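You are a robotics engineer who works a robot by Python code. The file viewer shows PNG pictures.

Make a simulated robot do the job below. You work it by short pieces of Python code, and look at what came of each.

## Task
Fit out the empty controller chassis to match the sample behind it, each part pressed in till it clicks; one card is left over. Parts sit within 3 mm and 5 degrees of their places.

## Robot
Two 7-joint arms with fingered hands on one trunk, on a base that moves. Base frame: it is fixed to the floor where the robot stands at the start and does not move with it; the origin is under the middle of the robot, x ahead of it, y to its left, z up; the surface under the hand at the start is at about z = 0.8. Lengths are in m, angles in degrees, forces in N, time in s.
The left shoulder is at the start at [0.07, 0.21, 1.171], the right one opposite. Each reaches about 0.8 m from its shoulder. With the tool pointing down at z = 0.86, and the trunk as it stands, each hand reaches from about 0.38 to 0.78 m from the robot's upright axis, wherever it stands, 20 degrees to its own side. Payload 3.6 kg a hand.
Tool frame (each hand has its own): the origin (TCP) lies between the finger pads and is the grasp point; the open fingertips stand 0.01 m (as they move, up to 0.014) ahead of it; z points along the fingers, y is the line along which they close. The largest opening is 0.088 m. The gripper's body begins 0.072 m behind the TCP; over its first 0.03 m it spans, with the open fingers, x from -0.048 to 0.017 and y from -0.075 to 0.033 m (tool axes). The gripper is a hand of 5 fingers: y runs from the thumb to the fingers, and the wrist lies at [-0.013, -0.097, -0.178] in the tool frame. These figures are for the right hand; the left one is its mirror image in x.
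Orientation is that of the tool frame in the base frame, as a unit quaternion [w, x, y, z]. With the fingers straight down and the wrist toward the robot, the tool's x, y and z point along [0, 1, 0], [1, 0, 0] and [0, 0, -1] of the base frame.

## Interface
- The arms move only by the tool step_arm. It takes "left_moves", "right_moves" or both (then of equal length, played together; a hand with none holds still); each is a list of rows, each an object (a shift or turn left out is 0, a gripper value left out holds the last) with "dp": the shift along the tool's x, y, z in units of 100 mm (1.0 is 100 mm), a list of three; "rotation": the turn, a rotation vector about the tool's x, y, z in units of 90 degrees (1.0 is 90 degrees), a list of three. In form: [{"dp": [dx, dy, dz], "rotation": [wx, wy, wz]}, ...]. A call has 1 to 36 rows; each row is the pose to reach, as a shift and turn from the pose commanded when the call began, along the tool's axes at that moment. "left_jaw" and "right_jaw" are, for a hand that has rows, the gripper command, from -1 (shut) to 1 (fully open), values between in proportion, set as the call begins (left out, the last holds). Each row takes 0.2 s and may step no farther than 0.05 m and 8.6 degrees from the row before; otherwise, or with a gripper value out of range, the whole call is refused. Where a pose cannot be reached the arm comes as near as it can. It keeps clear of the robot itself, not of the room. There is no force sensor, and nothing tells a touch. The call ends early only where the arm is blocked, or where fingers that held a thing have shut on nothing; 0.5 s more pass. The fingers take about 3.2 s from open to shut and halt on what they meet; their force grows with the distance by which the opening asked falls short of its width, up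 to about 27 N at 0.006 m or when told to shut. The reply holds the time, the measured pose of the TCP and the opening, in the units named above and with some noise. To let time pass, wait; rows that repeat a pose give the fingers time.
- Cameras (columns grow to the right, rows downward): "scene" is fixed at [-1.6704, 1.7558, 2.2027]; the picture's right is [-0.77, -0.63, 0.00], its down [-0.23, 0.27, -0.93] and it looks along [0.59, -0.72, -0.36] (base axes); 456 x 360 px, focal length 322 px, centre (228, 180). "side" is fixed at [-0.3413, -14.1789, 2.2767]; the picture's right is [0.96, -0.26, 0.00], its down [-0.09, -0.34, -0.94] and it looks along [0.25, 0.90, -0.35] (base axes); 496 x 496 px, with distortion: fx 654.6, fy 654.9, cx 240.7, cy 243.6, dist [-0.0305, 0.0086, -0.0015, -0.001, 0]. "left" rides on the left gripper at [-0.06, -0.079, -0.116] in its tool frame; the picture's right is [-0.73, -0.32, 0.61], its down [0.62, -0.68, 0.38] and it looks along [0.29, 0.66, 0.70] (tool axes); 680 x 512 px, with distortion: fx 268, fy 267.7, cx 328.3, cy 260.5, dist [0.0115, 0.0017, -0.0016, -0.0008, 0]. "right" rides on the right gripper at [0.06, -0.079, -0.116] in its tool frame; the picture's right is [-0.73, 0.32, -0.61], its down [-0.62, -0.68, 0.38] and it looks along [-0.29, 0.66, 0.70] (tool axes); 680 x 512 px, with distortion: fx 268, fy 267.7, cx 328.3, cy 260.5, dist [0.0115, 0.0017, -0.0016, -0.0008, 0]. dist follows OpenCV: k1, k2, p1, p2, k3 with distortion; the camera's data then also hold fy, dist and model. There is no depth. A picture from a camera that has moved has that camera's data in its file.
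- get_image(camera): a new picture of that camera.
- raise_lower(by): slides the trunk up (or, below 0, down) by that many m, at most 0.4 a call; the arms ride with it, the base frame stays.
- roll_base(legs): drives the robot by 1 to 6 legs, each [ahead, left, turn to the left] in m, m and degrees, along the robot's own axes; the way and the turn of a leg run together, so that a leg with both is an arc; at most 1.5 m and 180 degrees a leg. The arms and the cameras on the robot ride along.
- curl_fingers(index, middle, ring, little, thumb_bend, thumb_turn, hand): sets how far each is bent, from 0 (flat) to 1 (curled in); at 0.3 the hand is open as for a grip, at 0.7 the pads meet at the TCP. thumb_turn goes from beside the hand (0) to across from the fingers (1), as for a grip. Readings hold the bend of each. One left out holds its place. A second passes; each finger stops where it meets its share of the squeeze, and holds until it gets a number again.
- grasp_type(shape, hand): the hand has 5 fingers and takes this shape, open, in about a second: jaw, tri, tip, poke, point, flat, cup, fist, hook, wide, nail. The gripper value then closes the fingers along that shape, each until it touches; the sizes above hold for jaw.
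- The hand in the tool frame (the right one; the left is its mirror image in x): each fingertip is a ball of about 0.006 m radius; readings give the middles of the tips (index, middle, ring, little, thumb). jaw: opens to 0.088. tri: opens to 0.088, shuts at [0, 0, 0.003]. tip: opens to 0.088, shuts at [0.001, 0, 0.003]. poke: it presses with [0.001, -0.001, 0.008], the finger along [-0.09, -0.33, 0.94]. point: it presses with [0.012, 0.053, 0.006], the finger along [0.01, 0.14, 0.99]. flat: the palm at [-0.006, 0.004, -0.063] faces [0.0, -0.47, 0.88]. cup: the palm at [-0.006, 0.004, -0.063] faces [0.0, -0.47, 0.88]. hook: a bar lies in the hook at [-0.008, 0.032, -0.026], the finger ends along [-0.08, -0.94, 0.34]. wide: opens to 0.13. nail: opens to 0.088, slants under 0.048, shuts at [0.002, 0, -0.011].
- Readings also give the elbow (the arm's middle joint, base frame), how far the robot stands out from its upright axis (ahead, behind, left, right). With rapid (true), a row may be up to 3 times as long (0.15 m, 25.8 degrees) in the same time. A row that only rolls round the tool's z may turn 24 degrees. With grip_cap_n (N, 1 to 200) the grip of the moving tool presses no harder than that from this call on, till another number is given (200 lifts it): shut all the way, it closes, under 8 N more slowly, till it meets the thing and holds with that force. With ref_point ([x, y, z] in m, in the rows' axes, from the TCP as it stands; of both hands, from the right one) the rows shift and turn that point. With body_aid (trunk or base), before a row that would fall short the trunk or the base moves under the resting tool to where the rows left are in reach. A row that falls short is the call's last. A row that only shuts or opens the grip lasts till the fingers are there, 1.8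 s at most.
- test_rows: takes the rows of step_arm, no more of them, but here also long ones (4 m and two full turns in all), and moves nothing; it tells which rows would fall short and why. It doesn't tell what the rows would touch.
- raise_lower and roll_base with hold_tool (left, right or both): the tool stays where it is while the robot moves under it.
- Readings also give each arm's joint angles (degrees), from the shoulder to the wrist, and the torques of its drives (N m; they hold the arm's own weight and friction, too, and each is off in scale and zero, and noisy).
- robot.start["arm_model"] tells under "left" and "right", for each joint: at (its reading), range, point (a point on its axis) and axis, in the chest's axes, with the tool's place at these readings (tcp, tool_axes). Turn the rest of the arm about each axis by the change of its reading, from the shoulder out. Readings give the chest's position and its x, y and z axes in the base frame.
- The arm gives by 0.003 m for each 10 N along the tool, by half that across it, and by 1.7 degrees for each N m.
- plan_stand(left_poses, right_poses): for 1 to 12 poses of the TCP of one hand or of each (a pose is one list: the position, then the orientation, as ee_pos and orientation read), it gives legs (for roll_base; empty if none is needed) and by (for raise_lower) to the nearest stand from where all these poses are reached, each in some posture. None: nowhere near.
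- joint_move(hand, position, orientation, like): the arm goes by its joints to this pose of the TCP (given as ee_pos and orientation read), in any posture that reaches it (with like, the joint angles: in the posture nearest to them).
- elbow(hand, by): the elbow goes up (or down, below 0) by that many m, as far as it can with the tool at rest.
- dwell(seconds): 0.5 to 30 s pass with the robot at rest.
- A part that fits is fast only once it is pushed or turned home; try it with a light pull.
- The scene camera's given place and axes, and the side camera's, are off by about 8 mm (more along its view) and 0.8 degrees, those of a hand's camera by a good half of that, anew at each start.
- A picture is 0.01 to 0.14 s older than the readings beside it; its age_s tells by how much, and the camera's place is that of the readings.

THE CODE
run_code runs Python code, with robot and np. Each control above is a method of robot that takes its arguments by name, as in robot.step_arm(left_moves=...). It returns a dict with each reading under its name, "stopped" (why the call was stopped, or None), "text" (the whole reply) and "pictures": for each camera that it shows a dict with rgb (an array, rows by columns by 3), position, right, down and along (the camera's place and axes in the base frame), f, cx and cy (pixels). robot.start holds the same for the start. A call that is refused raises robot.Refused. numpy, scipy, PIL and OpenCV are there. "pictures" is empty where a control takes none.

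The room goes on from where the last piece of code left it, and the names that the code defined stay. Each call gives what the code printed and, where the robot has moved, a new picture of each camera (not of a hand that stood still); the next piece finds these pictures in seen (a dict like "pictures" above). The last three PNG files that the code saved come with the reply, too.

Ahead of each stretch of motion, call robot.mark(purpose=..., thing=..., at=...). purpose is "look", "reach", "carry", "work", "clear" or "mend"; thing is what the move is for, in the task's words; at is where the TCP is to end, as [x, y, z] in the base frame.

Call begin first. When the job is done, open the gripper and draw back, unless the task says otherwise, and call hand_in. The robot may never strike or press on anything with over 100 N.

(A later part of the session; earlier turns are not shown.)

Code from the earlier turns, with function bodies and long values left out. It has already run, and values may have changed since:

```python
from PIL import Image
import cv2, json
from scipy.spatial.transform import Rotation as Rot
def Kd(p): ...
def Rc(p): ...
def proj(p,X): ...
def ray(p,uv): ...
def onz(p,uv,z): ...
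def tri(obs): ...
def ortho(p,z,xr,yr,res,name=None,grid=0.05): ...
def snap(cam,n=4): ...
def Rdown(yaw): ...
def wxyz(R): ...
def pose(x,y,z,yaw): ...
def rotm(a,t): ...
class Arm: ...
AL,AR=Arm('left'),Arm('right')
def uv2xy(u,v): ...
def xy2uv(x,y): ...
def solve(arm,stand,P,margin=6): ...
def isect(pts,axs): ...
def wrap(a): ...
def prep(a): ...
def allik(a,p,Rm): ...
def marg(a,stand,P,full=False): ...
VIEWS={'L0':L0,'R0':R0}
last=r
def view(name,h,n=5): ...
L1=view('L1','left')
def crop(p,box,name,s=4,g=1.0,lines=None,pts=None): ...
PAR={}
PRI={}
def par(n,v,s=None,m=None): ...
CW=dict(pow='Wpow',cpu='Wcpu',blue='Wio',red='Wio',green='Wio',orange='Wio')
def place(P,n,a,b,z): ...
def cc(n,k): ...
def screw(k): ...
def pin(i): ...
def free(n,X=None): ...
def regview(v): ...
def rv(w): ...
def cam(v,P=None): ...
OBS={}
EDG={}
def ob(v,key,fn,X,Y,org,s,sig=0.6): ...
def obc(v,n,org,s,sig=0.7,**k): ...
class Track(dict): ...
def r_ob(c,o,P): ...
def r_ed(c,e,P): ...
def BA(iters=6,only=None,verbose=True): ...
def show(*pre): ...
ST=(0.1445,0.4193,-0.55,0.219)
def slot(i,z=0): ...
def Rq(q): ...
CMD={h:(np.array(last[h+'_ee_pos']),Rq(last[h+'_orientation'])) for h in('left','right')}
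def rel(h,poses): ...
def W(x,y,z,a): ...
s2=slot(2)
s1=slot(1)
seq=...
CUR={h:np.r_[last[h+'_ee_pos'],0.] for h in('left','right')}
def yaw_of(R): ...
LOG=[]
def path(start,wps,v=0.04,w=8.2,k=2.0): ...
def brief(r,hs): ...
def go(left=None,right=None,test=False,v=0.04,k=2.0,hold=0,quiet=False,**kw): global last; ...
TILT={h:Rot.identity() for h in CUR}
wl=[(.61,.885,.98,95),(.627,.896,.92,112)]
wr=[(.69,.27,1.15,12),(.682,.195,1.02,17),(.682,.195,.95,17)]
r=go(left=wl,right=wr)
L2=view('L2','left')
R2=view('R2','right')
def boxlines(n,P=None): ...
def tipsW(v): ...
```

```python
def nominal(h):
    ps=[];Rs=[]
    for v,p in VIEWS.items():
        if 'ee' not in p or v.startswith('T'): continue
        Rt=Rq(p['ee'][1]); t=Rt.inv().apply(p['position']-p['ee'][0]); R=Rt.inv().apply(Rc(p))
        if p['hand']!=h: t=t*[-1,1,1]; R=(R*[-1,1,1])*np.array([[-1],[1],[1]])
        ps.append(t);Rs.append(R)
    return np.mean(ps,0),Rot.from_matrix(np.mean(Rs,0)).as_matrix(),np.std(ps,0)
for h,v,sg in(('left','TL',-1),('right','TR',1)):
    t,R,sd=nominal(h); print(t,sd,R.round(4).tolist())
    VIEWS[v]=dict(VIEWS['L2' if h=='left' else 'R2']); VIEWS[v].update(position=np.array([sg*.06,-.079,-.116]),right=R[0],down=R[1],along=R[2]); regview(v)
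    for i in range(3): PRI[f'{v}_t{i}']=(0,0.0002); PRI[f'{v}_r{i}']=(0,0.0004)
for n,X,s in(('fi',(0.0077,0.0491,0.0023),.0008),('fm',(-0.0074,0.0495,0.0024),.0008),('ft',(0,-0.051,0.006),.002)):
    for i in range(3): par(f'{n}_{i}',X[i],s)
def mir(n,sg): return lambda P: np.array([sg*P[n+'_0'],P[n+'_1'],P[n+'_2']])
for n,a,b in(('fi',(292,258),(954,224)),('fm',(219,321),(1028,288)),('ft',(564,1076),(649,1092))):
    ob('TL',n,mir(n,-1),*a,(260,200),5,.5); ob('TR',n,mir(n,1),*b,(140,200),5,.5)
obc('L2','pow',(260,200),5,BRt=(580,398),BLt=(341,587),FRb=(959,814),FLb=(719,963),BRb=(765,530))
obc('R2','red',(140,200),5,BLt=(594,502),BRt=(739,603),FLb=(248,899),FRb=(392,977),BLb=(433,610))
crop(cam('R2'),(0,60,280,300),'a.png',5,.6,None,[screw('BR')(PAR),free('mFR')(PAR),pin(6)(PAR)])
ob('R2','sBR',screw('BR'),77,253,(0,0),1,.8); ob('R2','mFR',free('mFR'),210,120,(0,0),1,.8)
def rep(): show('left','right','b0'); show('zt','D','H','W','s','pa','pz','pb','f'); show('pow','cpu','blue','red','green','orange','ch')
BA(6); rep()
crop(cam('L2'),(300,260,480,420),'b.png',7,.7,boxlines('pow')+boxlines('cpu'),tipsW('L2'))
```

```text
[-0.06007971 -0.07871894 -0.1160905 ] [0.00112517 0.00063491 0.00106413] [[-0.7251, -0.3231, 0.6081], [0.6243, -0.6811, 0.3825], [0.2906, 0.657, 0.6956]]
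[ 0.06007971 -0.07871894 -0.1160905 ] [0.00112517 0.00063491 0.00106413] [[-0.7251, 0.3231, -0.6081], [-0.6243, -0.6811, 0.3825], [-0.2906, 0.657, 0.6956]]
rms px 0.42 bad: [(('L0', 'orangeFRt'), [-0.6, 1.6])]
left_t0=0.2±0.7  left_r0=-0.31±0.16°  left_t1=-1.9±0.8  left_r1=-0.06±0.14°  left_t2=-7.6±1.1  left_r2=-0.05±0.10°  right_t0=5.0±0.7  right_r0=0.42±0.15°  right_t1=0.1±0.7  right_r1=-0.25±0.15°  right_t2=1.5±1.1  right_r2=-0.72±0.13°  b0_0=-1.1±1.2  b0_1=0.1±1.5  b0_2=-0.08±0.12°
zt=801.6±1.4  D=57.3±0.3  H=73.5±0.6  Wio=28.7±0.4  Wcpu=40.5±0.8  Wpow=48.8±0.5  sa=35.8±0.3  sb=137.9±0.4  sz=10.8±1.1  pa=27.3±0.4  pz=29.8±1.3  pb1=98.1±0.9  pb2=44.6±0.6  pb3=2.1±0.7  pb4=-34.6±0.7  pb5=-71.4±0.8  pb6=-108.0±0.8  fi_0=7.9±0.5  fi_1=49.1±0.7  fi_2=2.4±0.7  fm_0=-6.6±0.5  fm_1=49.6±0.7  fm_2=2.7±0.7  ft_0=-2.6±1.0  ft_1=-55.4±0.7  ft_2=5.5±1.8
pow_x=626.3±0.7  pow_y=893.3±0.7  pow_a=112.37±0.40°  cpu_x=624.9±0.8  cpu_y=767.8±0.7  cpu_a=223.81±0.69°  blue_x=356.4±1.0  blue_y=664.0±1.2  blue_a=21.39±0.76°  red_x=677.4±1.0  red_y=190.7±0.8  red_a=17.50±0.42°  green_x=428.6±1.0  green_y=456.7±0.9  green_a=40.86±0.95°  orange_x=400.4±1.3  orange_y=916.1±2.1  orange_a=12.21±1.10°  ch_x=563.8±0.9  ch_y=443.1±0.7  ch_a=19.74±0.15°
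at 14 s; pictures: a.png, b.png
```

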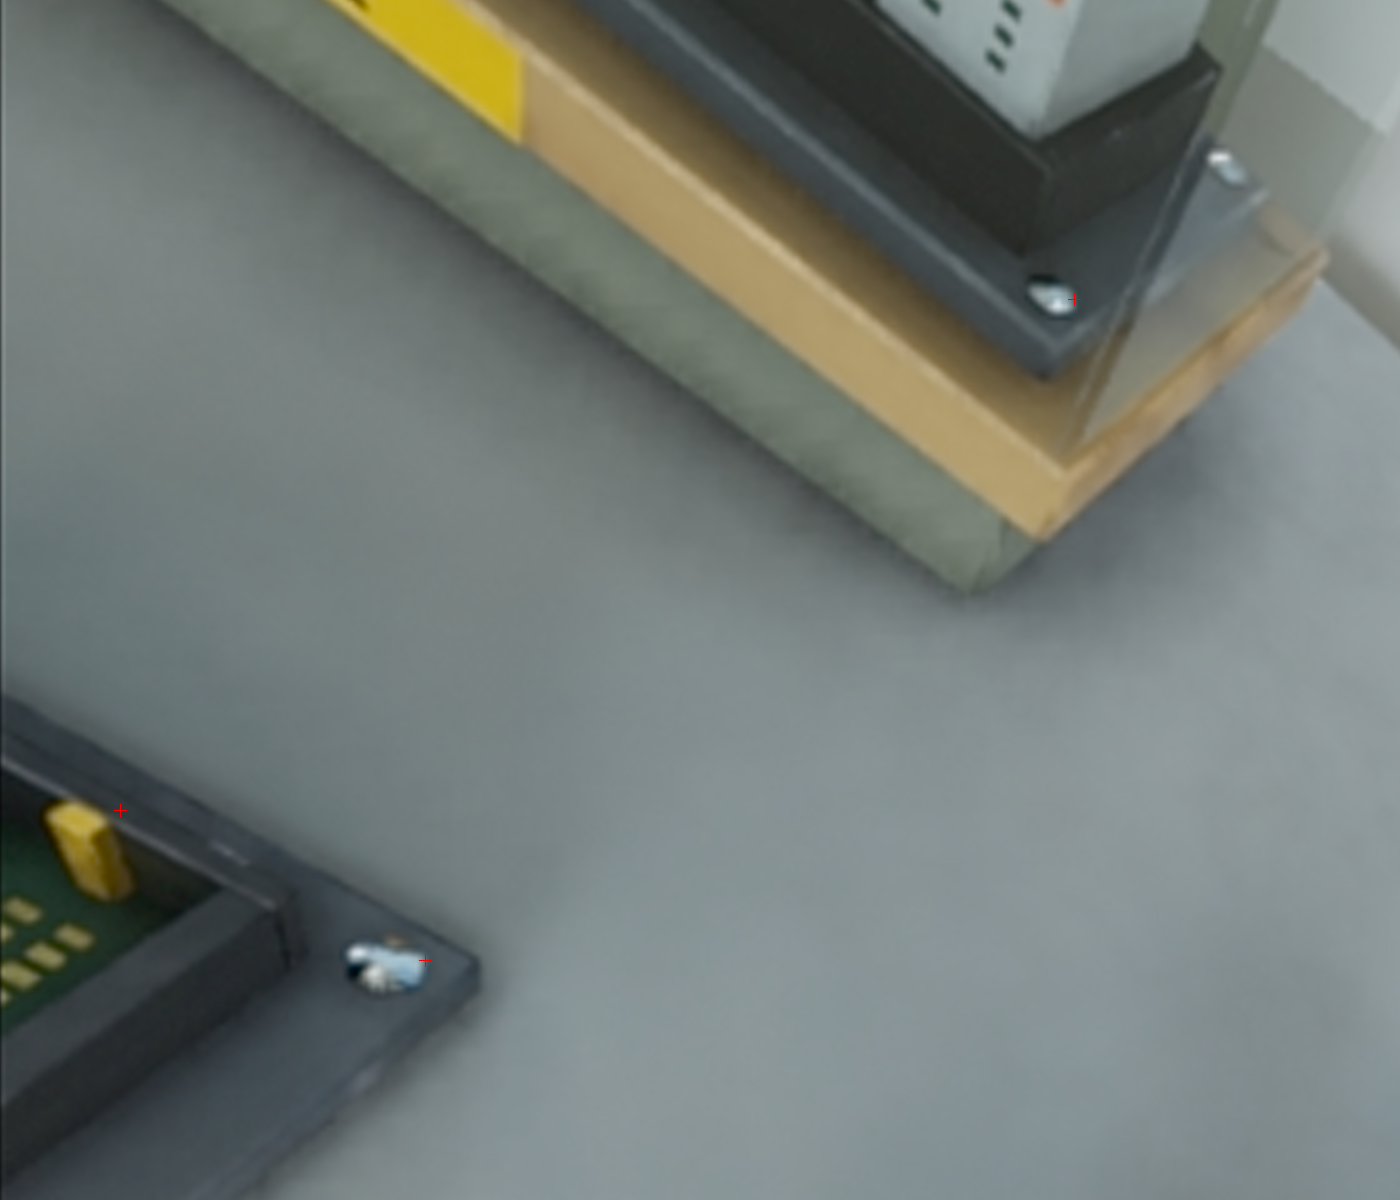

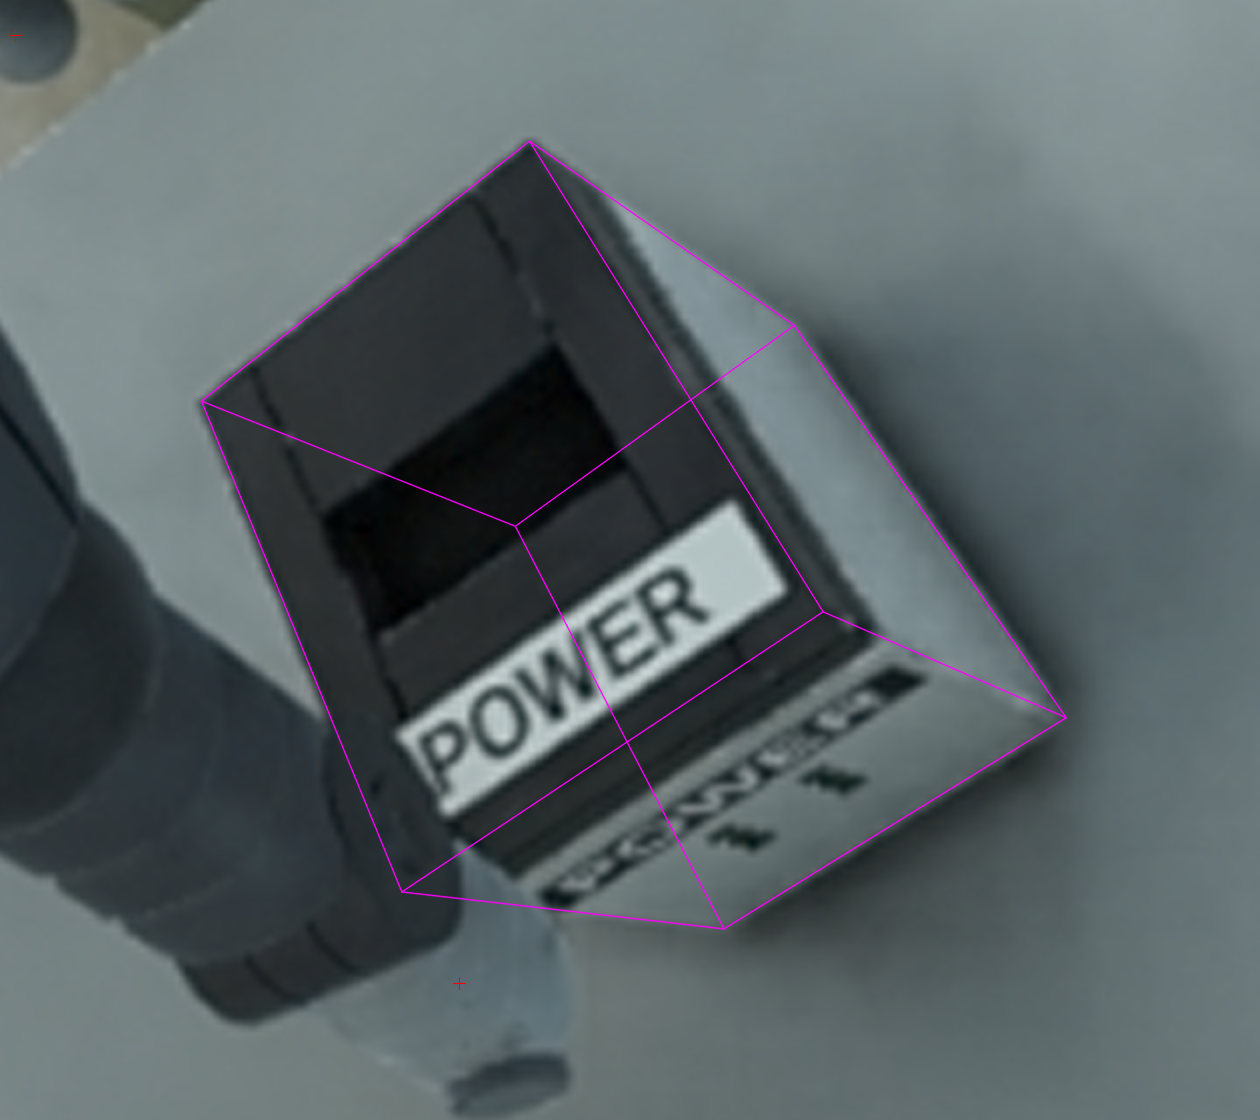

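```python
def tcp_from_cam(p,h):
    T=VIEWS['TL' if h=='left' else 'TR']; Rt=Rot.from_matrix(Rc(p).T@T['Rn']); return p['position']-Rt.apply(T['position']),Rt
def camerr(i=-1):
    r,c,ps=LOG[i]
    for h,p in ps.items():
        x,R=tcp_from_cam(p,h); print(h,'cam-derived err mm',((x-c[h][0])*1000).round(1),np.degrees((R*c[h][1].inv()).as_rotvec()).round(2))
camerr()
ob('R2','sBR',screw('BR'),386,966,(0,60),5,.6); ob('R2','mFR',free('mFR'),1051,294,(0,60),5,.6); ob('R2','p6',pin(6),77,817,(0,60),5,1)
for i,x in enumerate((-0.001,-0.056,0.004)): PRI[f'ft_{i}']=(x,0.003)
BA(4); rep()
robot.mark(purpose='reach',thing='POWER card',at=[0.626,0.894,0.864])
r=go(left=[(PAR['pow_x']+.0002,PAR['pow_y']+.0015,.864,112.5)],v=0.025); camerr()
L3=view('L3','left');regview('L3')
crop(cam('L3'),(270,200,470,430),'b.png',6,.7,boxlines('pow'),tipsW('L3'))
```

```text
rms px 0.41 bad: [(('L0', 'orangeFRt'), [-0.6, 1.5])]
left_t0=0.1±0.8  left_r0=-0.42±0.16°  left_t1=-1.3±0.8  left_r1=-0.03±0.14°  left_t2=-8.2±1.1  left_r2=-0.08±0.10°  right_t0=5.0±0.8  right_r0=0.40±0.14°  right_t1=0.5±0.7  right_r1=-0.28±0.15°  right_t2=0.9±1.1  right_r2=-0.73±0.13°  b0_0=-1.2±1.2  b0_1=-0.1±1.5  b0_2=-0.05±0.12°
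zt=802.4±1.4  D=57.2±0.3  H=73.4±0.6  Wio=28.7±0.4  Wcpu=40.5±0.8  Wpow=48.8±0.5  sa=35.7±0.3  sb=137.8±0.4  sz=10.6±1.1  pa=27.4±0.4  pz=29.5±1.2  pb1=98.1±0.9  pb2=44.5±0.6  pb3=2.0±0.7  pb4=-34.6±0.7  pb5=-71.5±0.7  pb6=-108.3±0.5  fi_0=7.7±0.5  fi_1=49.0±0.7  fi_2=2.4±0.7  fm_0=-6.9±0.5  fm_1=49.5±0.7  fm_2=2.7±0.7  ft_0=-1.8±1.4  ft_1=-56.3±0.8  ft_2=3.4±2.6
pow_x=626.3±0.7  pow_y=893.0±0.7  pow_a=112.31±0.40°  cpu_x=624.7±0.8  cpu_y=767.6±0.7  cpu_a=223.74±0.69°  blue_x=356.0±0.9  blue_y=663.8±1.1  blue_a=21.40±0.76°  red_x=676.8±1.0  red_y=190.6±0.8  red_a=17.46±0.42°  green_x=428.1±1.0  green_y=456.7±0.9  green_a=40.88±0.95°  orange_x=400.2±1.2  orange_y=915.6±2.1  orange_a=12.27±1.10°  ch_x=563.5±0.9  ch_y=443.1±0.7  ch_a=19.72±0.14°
t 15.1 stopped None chest [0.1448, 0.4175, 1.3902]
left pos [0.6254, 0.892, 0.8661] err mm [-1.1 -2.5  2.1] rot err [ 0.11  0.02 -0.24] w 0.0862 
  q [57.8, 36.7, -108.1, 40.9, 66.5, -68.8, 136.5] tau [11.96, 3.72, 2.0, -1.9, -0.4, -0.24, 0.06] elbow [0.4312, 0.7825, 1.2436]
["left joints allow a turn about the tool's z of: [150.0, -10.0]"]
at 15 s; pictures: scene, left, side, b.png
```

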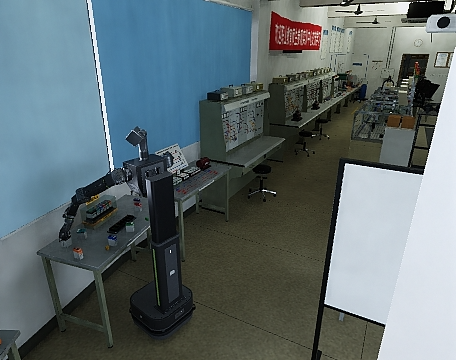

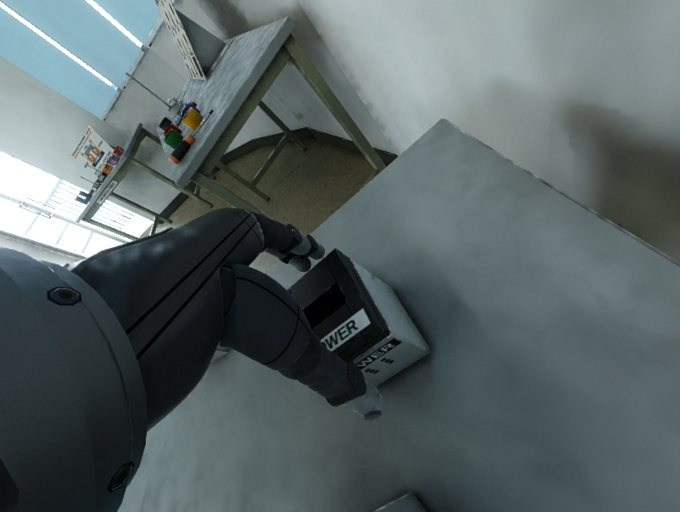

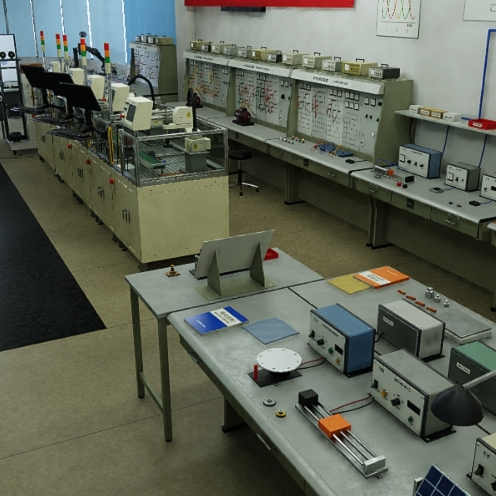

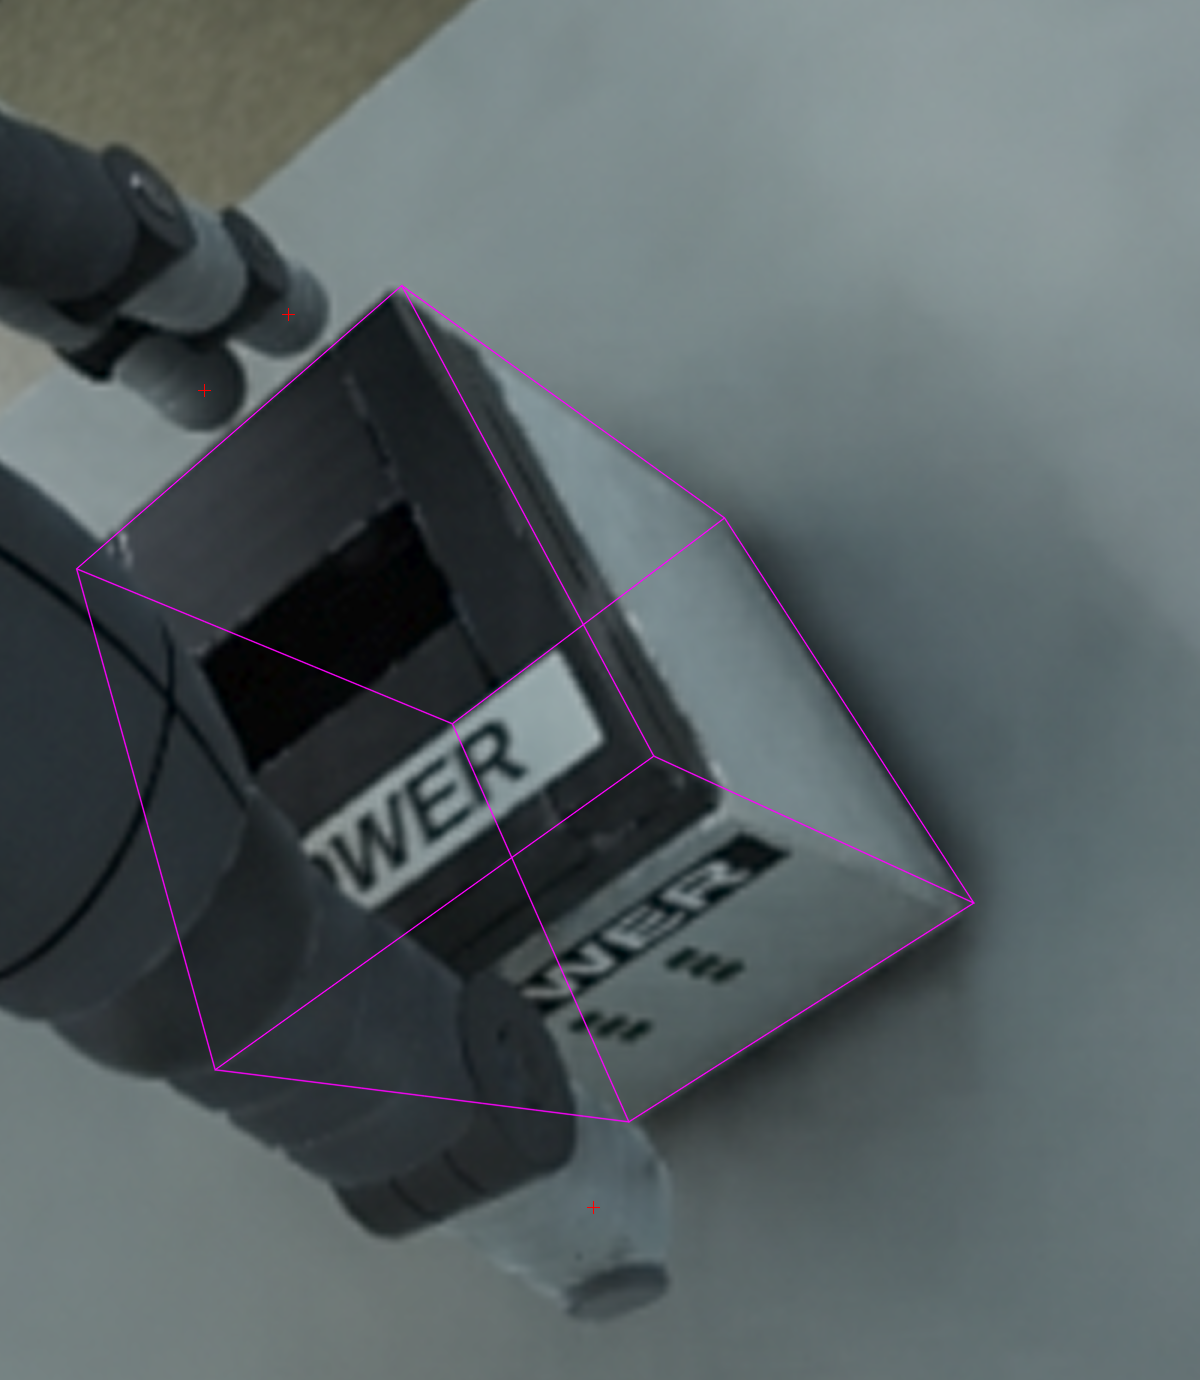

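```python
def camerr(h,p=None):
    p=p or robot.get_image(camera=h)['pictures'][h]
    x,R=tcp_from_cam(p,h); print(h,'cam tcp',x.round(4),'err mm',((x-CMD[h][0])*1000).round(1),np.degrees((R*CMD[h][1].inv()).as_rotvec()).round(2)); return x,R
print(tcp_from_cam(L1,'left')[0],tcp_from_cam(L2,'left')[0]); camerr('left',L3); camerr('right',R2)
def jaw(h,val,**kw):
    global last
    r=robot.step_arm(**{h+'_moves':[{}],h+'_jaw':val},**kw); last=r; brief(r,[h]); print('  tips',r[h+'_fingertips'],r[h+'_bend']); return r
r=jaw('left',-1)
L4=view('L4','left');regview('L4');camerr('left',L4)
crop(cam('L4'),(270,200,470,430),'b.png',6,.7,boxlines('pow'),tipsW('L4'))
```

```text
[0.50190927 0.82098794 1.08465935] [0.62794066 0.89376171 0.92029195]
left cam tcp [0.6253 0.8927 0.8666] err mm [-1.2 -1.8  2.6] [ 0.04 -0.08 -0.16]
right cam tcp [0.6819 0.1937 0.9512] err mm [-0.1 -1.3  1.2] [-0.04  0.24 -0.01]
t 17.3 stopped None chest [0.1449, 0.4177, 1.3902]
left pos [0.6255, 0.8922, 0.8661] err mm [-1.  -2.3  2.1] rot err [ 0.11  0.02 -0.24] w 0.0447 
  q [57.8, 36.7, -108.2, 41.0, 66.5, -68.8, 136.6] tau [12.09, 4.75, 1.96, -1.59, -0.28, -0.39, 0.0] elbow [0.4316, 0.7855, 1.2424]
["left joints allow a turn about the tool's z of: [150.0, -10.0]"]
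  tips [[-0.0068, 0.0313, 0.0034], [0.0076, 0.032, 0.0024], [0.0205, -0.0057, -0.0509], [0.0303, -0.007, -0.056], [0.0, -0.0336, 0.0029]] [0.47, 0.47, 0.99, 1.0, 0.52, 0.99]
left cam tcp [0.6255 0.8929 0.8665] err mm [-1.  -1.6  2.5] [ 0.07 -0.14 -0.17]
at 17 s; pictures: scene, left, side, b.png
```

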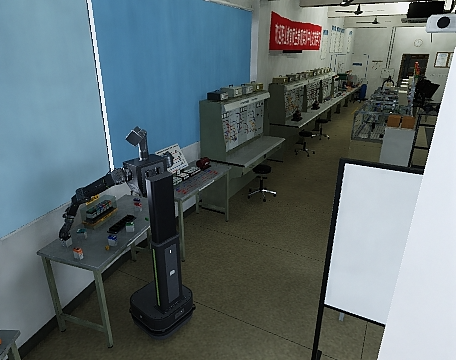

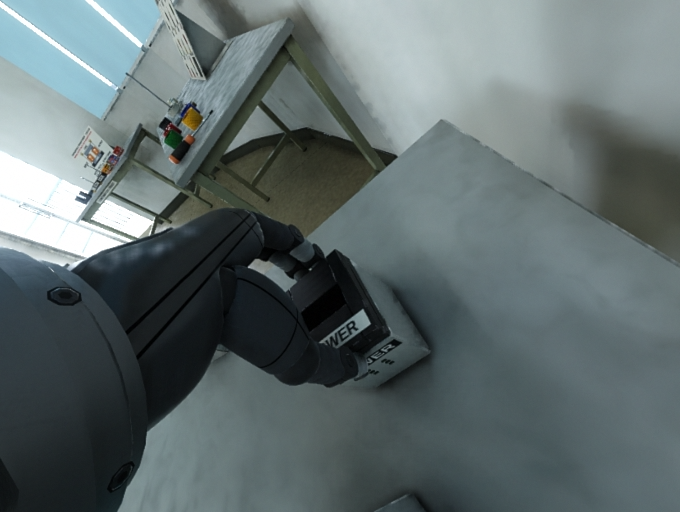

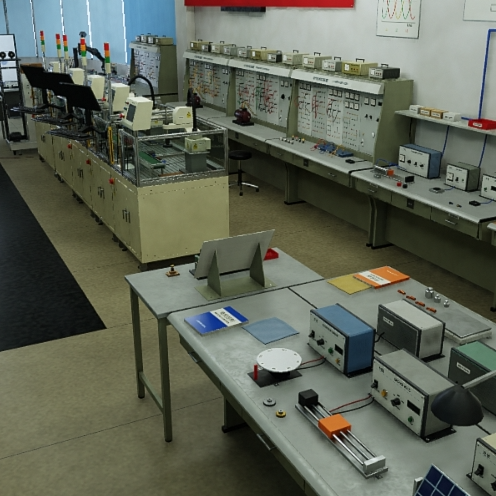

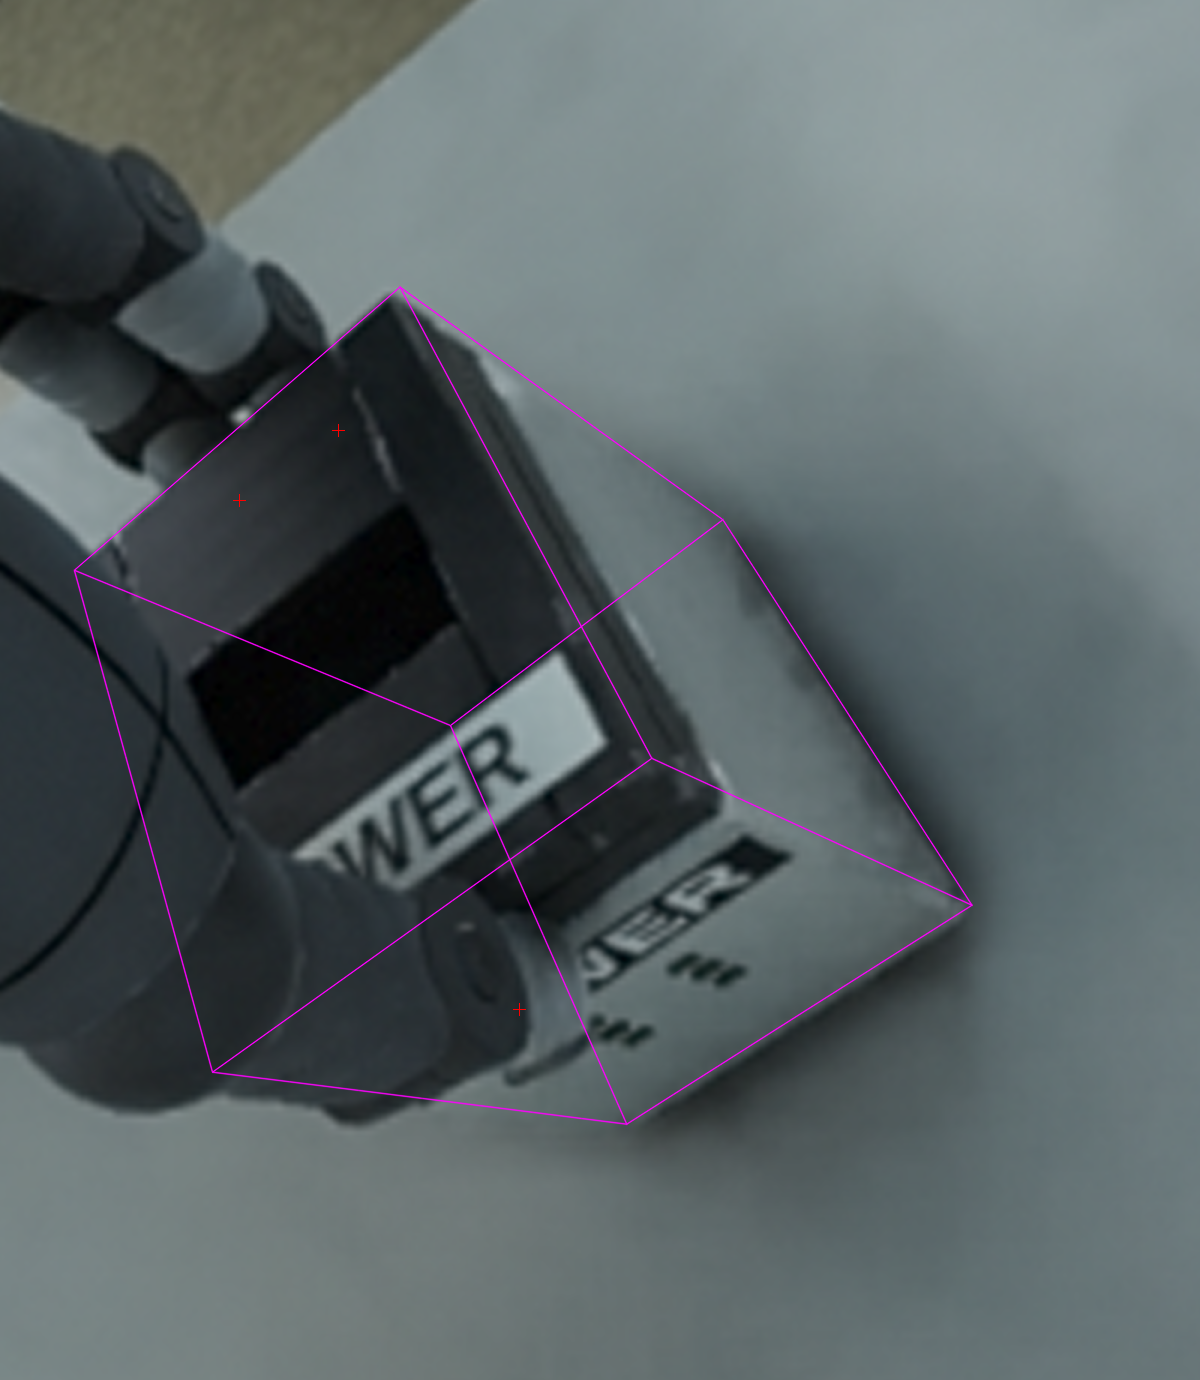

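```python
s1=slot(1); print(s1)
wl=[(.624,.890,.91,111),(.57,.80,.955,78),(.535,.57,.945,25),(s1[0],s1[1],.91,19.8,.025)]
go(left=wl,test=True)
robot.mark(purpose='carry',thing='POWER card',at=[s1[0],s1[1],0.876])
r=go(left=wl); print(r['left_fingertips'])
L5=view('L5','left');regview('L5');camerr('left',L5)
chp=lambda:[screw(k)(PAR) for k in('FL','FR','BL','BR')]+[pin(i)(PAR) for i in range(1,7)]
crop(cam('L5'),(270,60,570,440),'b.png',4,.55,None,chp())
```

```text
[0.53036691 0.53540504 0.80243293]
16 every row is in reach
left fingertips at the last pose, as now bent (base frame): [[0.561, 0.538, 0.908], [0.557, 0.552, 0.908], [0.517, 0.552, 0.962], [0.513, 0.56, 0.967], [0.498, 0.523, 0.908]]
t 21.7 stopped None chest [0.1451, 0.4154, 1.3916]
left pos [0.5315, 0.533, 0.9122] err mm [ 1.1 -2.4  2.2] rot err [ 0.15 -0.39 -0.01] w 0.0441 
  q [73.0, 22.7, -135.7, 110.5, 20.1, -79.3, 142.3] tau [11.4, 0.61, 3.47, 2.04, -0.49, -0.44, 0.03] elbow [0.4859, 0.7231, 1.2857]
["left joints allow a turn about the tool's z of: [360.0, -40.0]"]
[[-0.0068, 0.0313, 0.0034], [0.0076, 0.032, 0.0024], [0.0213, -0.0039, -0.0552], [0.0313, -0.005, -0.0595], [0.0012, -0.0333, 0.0034]]
left cam tcp [0.532  0.5337 0.9126] err mm [ 1.6 -1.7  2.6] [ 0.18 -0.24  0.05]
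at 22 s; pictures: scene, left, side, b.png
```

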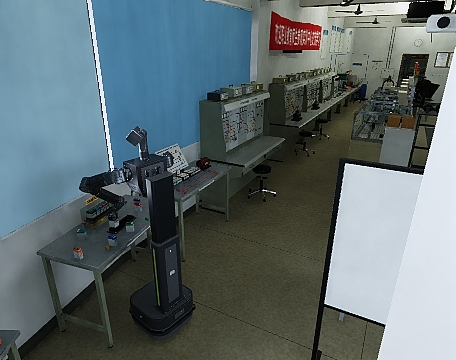

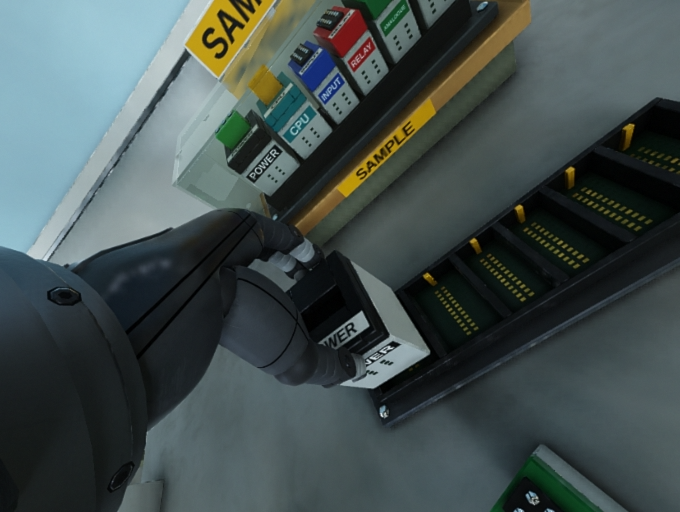

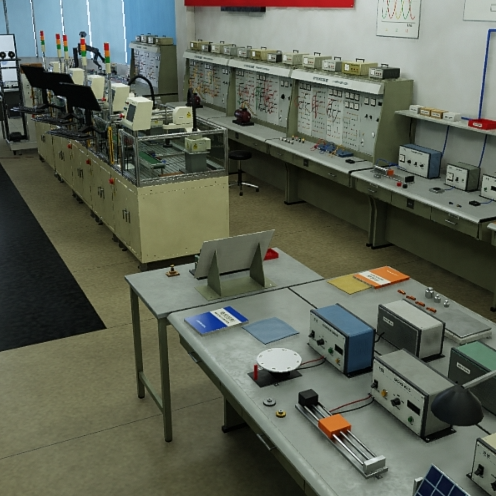

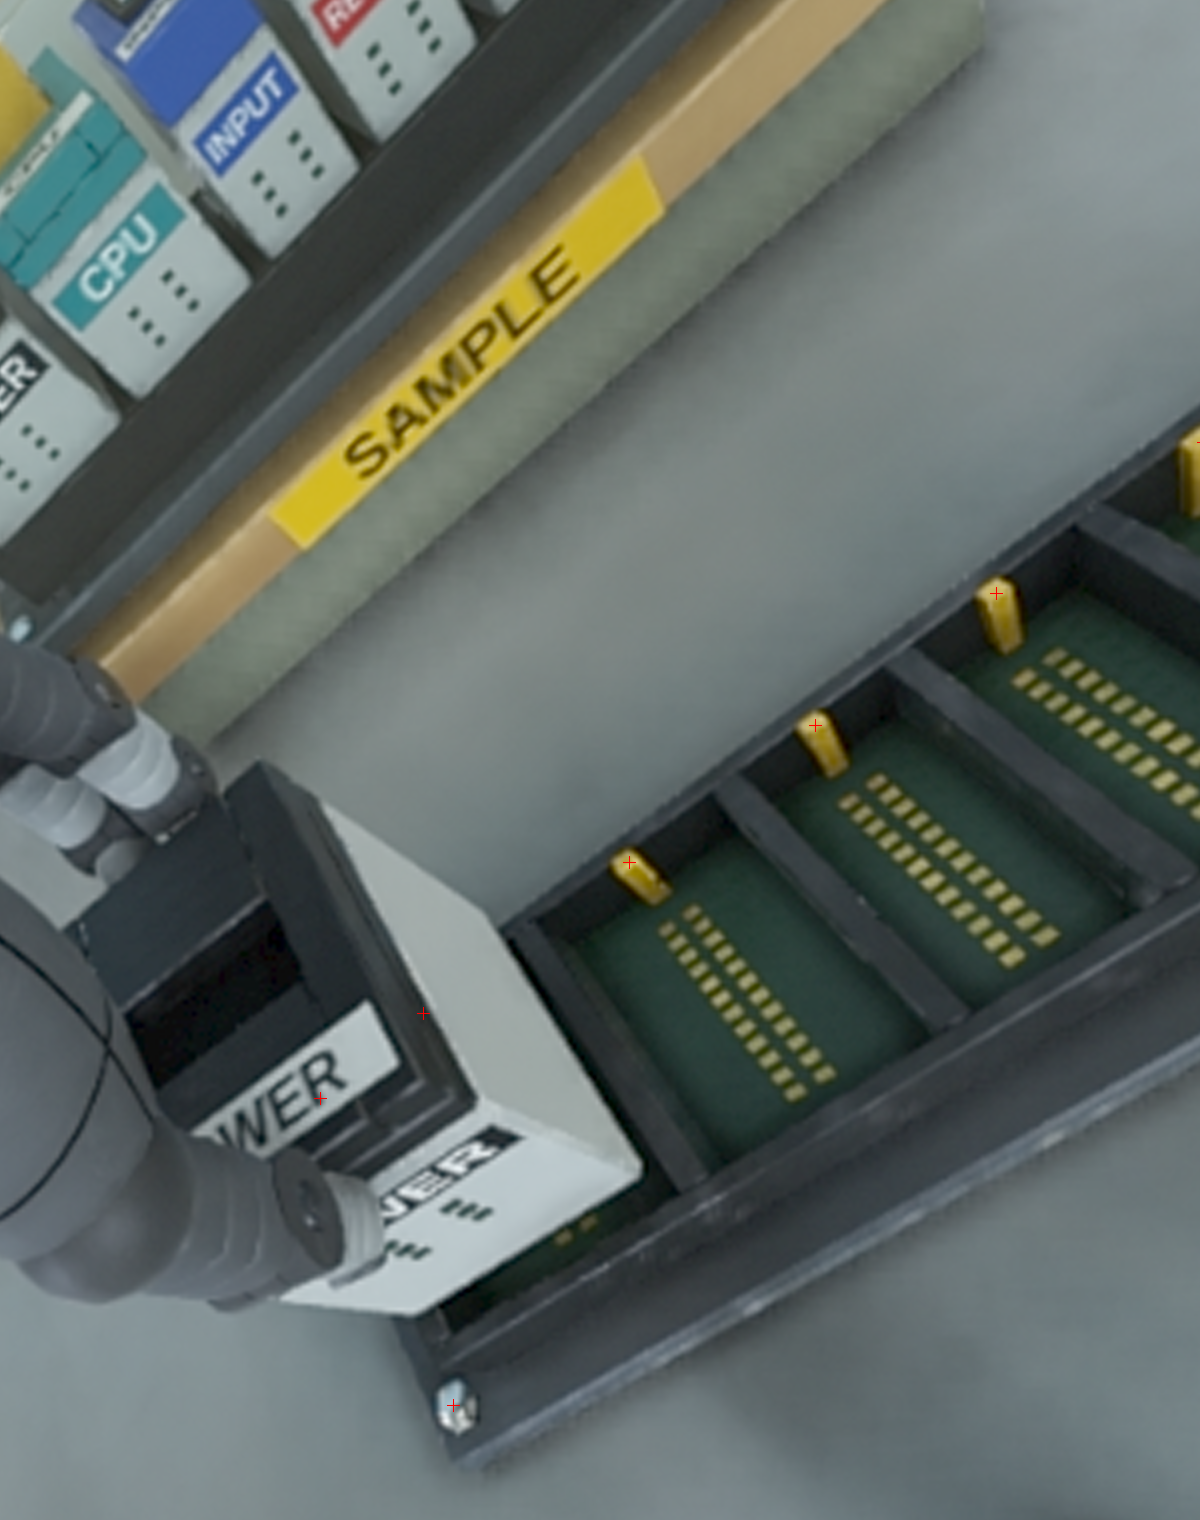

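```python
from scipy import ndimage as ndi
c5=cam('L5'); px=lambda X,Y,o,s:(o[0]+(X+.5)/s-.5,o[1]+(Y+.5)/s-.5)
def toch(X):
    X=np.atleast_2d(X); c,s=np.cos(PAR['ch_a']),np.sin(PAR['ch_a']); d=X-[PAR['ch_x'],PAR['ch_y'],PAR['zt']]
    return np.c_[d[:,0]*c+d[:,1]*s,-d[:,0]*s+d[:,1]*c,d[:,2]]
print(toch(onz(c5,[px(*q,(270,60),4) for q in[(669,930),(692,912),(795,1091),(823,1073),(849,802),(877,781),(1012,958),(1046,936)]],PAR['zt']+.011))*1000)
print(toch(tri([(c5,px(669,930,(270,60),4)),(cam('R1'),px(287,292,(0,430),7))])[0])*1000,toch(tri([(c5,px(849,802,(270,60),4)),(cam('R1'),px(613,268,(0,430),7))])[0])*1000)
def chortho(c,z,ar,br,res,name,g=.5,lines=()):
    A,B=np.meshgrid(np.arange(ar[1],ar[0],-res),np.arange(br[1],br[0],-res),indexing='ij')
    X=place(PAR,'ch',A.ravel(),B.ravel(),np.full(A.size,z)).T; uv=proj(c,X).reshape(*A.shape,2).astype(np.float32)
    im=np.ascontiguousarray(np.clip(cv2.remap((c['rgb']/255.).astype(np.float32)**g,uv[...,0],uv[...,1],cv2.INTER_CUBIC)*255,0,255).astype(np.uint8))
    for (a0,b0),(a1,b1),col in lines: cv2.line(im,(int((br[1]-b0)/res*16),int((ar[1]-a0)/res*16)),(int((br[1]-b1)/res*16),int((ar[1]-a1)/res*16)),col,1,cv2.LINE_AA,4)
    if name: Image.fromarray(im).save(name)
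    return im
Image.fromarray(np.vstack([chortho(cam(v),.030,(-.045,.045),(-.15,.15),.0002,None,.42) for v in('L5','L0','R1')])).save('a.png')
```

```text
[[ 19.30275056  47.78401461  11.        ]
 [ 19.63450144  41.88200687  11.        ]
 [-20.15312075  47.84537975  11.        ]
 [-20.07315317  41.9489403   11.        ]
 [ 19.61116526   5.40360031  11.        ]
 [ 19.84383238  -0.90815855  11.        ]
 [-20.40799381   5.45131266  11.        ]
 [-20.27934182  -0.82236468  11.        ]]
[[19.72935487 47.8968573  10.07615331]] [[20.11246142  5.31951966  9.93213298]]
at 22 s; pictures: a.png
```

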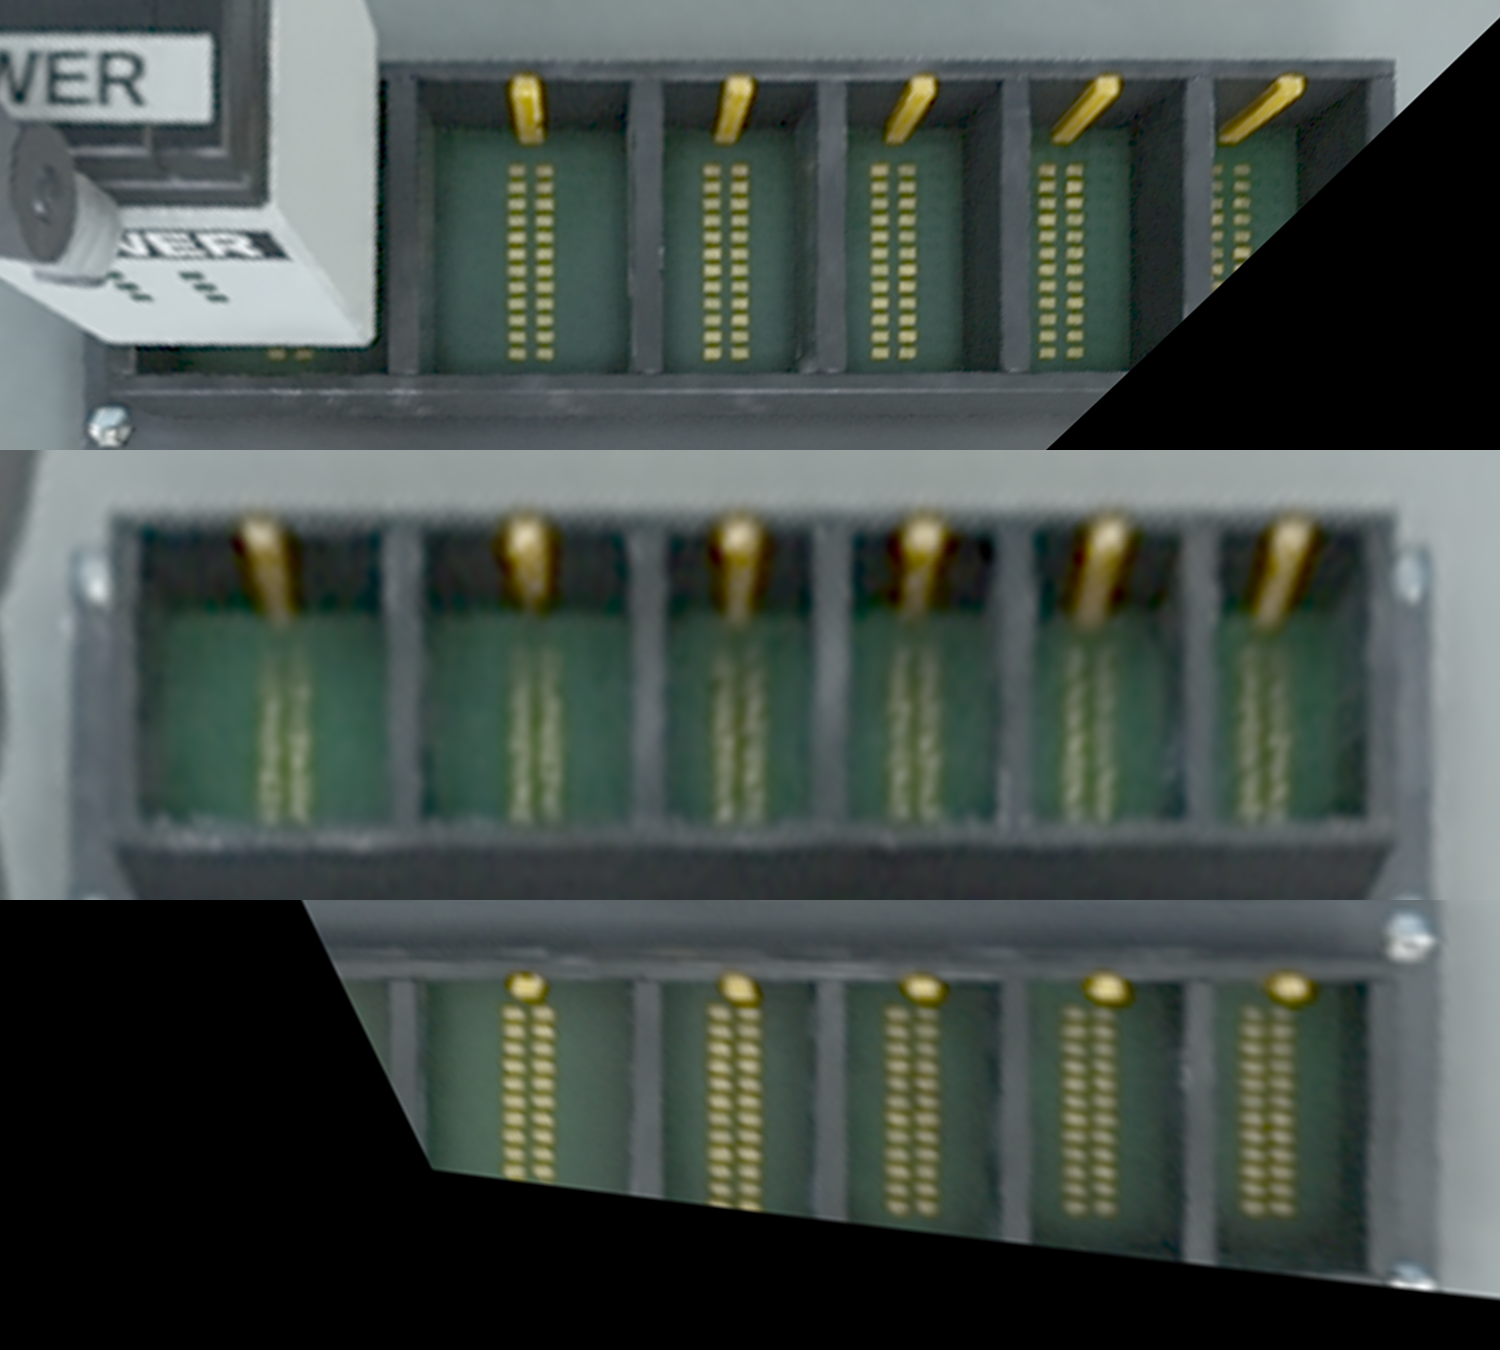

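```python
par('qa0',0.02,0.002);par('qa1',-0.02,0.002);par('qb',0.003,0.001);par('qz',0.010,0.003)
def pad(i,j,s): return lambda P: place(P,'ch',P['qa0']+(P['qa1']-P['qa0'])*j/11,P[f'pb{i}']+s*P['qb'],P['qz'])
def findpads(v,slots,js=(0,2,4,7,9,11),sides=(1,-1),sig=0.35,shift=(0,0)):
    c=cam(v); a=c['rgb'].astype(float); g=a[...,0]*.5+a[...,1]*.5; n=0; ds=[]
    for i in slots:
        for j in js:
            for s in sides:
                u0=proj(c,pad(i,j,s)(PAR))[0]; sp=np.linalg.norm(proj(c,pad(i,j+1,s)(PAR))[0]-u0); u=u0+shift
                if not(5<u[0]<674 and 5<u[1]<506): continue
                for it in range(12):
                    xs,ys=np.meshgrid(np.arange(-4,5)+round(u[0]),np.arange(-4,5)+round(u[1])); xs=np.clip(xs,0,679);ys=np.clip(ys,0,511); w=g[ys,xs]; con=w.max()-w.min(); w=(w-w.min())**2*np.exp(-((xs-u[0])**2+(ys-u[1])**2)/(2*(sp*.27)**2))
                    u=np.array([(w*xs).sum(),(w*ys).sum()])/w.sum()
                if con>15 and np.linalg.norm(u-u0-shift)<sp*.5: OBS[(v,f'q{i}_{j}_{s}')]=(pad(i,j,s),u,sig); n+=1; ds.append(u-u0)
    print(v,'pads',n,np.mean(ds,0).round(2),np.std(ds,0).round(2))
def edge(v,key,fa,fb,t0=.12,t1=.88,r=2.5,n=5,sig=0.4,pol=0):
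    c=cam(v); a=c['rgb'].astype(np.float32); A,B=fa(PAR),fb(PAR); pts=[]; offs=[]; o=np.arange(-r-1,r+1.01,.1)
    for k in range(n):
        ts=t0+(t1-t0)*(k+np.linspace(0,1,7))/n; uv=proj(c,A+ts[:,None]*(B-A)); d=uv[-1]-uv[0]; d/=np.linalg.norm(d); nn=np.array([-d[1],d[0]])
        if uv.min()<3 or uv[:,0].max()>676 or uv[:,1].max()>508: continue
        G=uv[:,None,:]+o[None,:,None]*nn; pr=np.stack([ndi.map_coordinates(a[...,ch],[G[...,1],G[...,0]],order=1).mean(0) for ch in range(3)],1)
        dp=ndi.gaussian_filter1d(pr,5,axis=0,order=1); lum=dp@[.3,.59,.11]; m=np.sqrt(lum**2+0.1*((dp-lum[:,None])**2).sum(1)) if pol==0 else pol*lum
        m[:10]=-9;m[-10:]=-9; i=np.argmax(m)
        if m[i]<0.15 or i in(10,len(o)-11): continue
        pts.append(uv.mean(0)+o[i]*nn); offs.append(round(float(o[i]),1))
    if len(pts)>=2:
        K,dd=Kd(c); EDG[(v,'e'+key)]=(fa,fb,cv2.undistortPoints(np.array(pts).reshape(-1,1,2),K,dd).reshape(-1,2),sig)
    else: EDG.pop((v,'e'+key),None)
    return offs
# general 6-dof card
par('cap',0.014,0.004);par('la0',-0.026,.003);par('la1',-0.015,.003);par('lm',0.003,.002);par('lmio',0.003,.002)
def body(P,n,a,b,z):
    if n+'_z' not in P: return place(P,n,a,b,z)
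    ta,tb=P[n+'_ta'],P[n+'_tb']; return place(P,n,a+ta*z,b+tb*z,z-ta*a-tb*b+P[n+'_z'])
def cc(n,k):
    sa=1 if 'B' in k else -1; sb=1 if 'L' in k else -1; Wn=CW[n]
    if 'l' in k: return lambda P: body(P,n,P['la1' if sa>0 else 'la0'],sb*(P[Wn]/2-P['lmio' if Wn=='Wio' else 'lm']),P['H'])
    return lambda P: body(P,n,P['D']/2*sa,P[Wn]/2*sb,P['H'] if 't' in k else (P['H']-P['cap'] if 'c' in k else 0))
def held(n,base,x,y,a,z,sz=0.0006,st=0.02):
    CW[n]=CW[base]; par(n+'_x',x,.01);par(n+'_y',y,.01);par(n+'_a',np.radians(a),.1);par(n+'_z',z,sz);par(n+'_ta',0,st);par(n+'_tb',0,st)
def edges(v,n,spec,r=2.5,pr=True):
    out={}
    for s in spec:
        s=(s,) if isinstance(s,str) else s; a,b=s[0].split('-'); out[s[0]]=edge(v,n+s[0],cc(n,a),cc(n,b),*s[1:3],r=r)
    if pr: print(v,n,out)
findpads('L5',(2,3,4,5)); findpads('R1',(2,3,4,5,6),sig=.5); findpads('L1',(1,),js=(0,2,4,6),sig=.5)
ob('L5','sFL',screw('FL'),457,1408,(270,60),4,.6)
x4=tcp_from_cam(L4,'left')[0]; x5=tcp_from_cam(L5,'left')[0]
held('pow5','pow',x5[0],x5[1]-.0005,19.8,x5[2]-x4[2])
E_L=['FLb-FRb','FRb-BRb','BRc-BRb','FRc-BRc',('BRt-BLt',.05,.2),('FRc-FLc',.08,.35),('FLb-FLc',.1,.5),('BRl-BLl',.1,.6),('FRl-FLl',.1,.5),('FRl-BRl',.2,.8)]
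print(toch(onz(cam('L5'),[px(367,1000,(270,60),4),px(403,1063,(270,60),4)],PAR['zt']+PAR['H']+PAR['pow5_z']))-toch(body(PAR,'pow5',0,0,0)))
def cardlines(n):
    c=lambda k:cc(n,k)(PAR); out=boxlines(n)
    for a,b in(('FL','FR'),('FR','BR'),('BR','BL'),('BL','FL')): out+=[(c(a+'c'),c(b+'c'),(0,255,255)),(c(a+'l'),c(b+'l'),(255,128,0))]
    return out
crop(cam('L5'),(270,220,470,430),'b.png',6,.6,cardlines('pow5'))
```

```text
L5 pads 48 [-0.41 -0.09] [0.3  0.28]
R1 pads 53 [-0.17  0.23] [0.3  0.11]
L1 pads 6 [-0.11  0.44] [0.13 0.11]
[[-0.01650575 -0.02105577  0.07335251]
 [-0.0262723  -0.02153358  0.07335251]]
at 22 s; pictures: b.png
```

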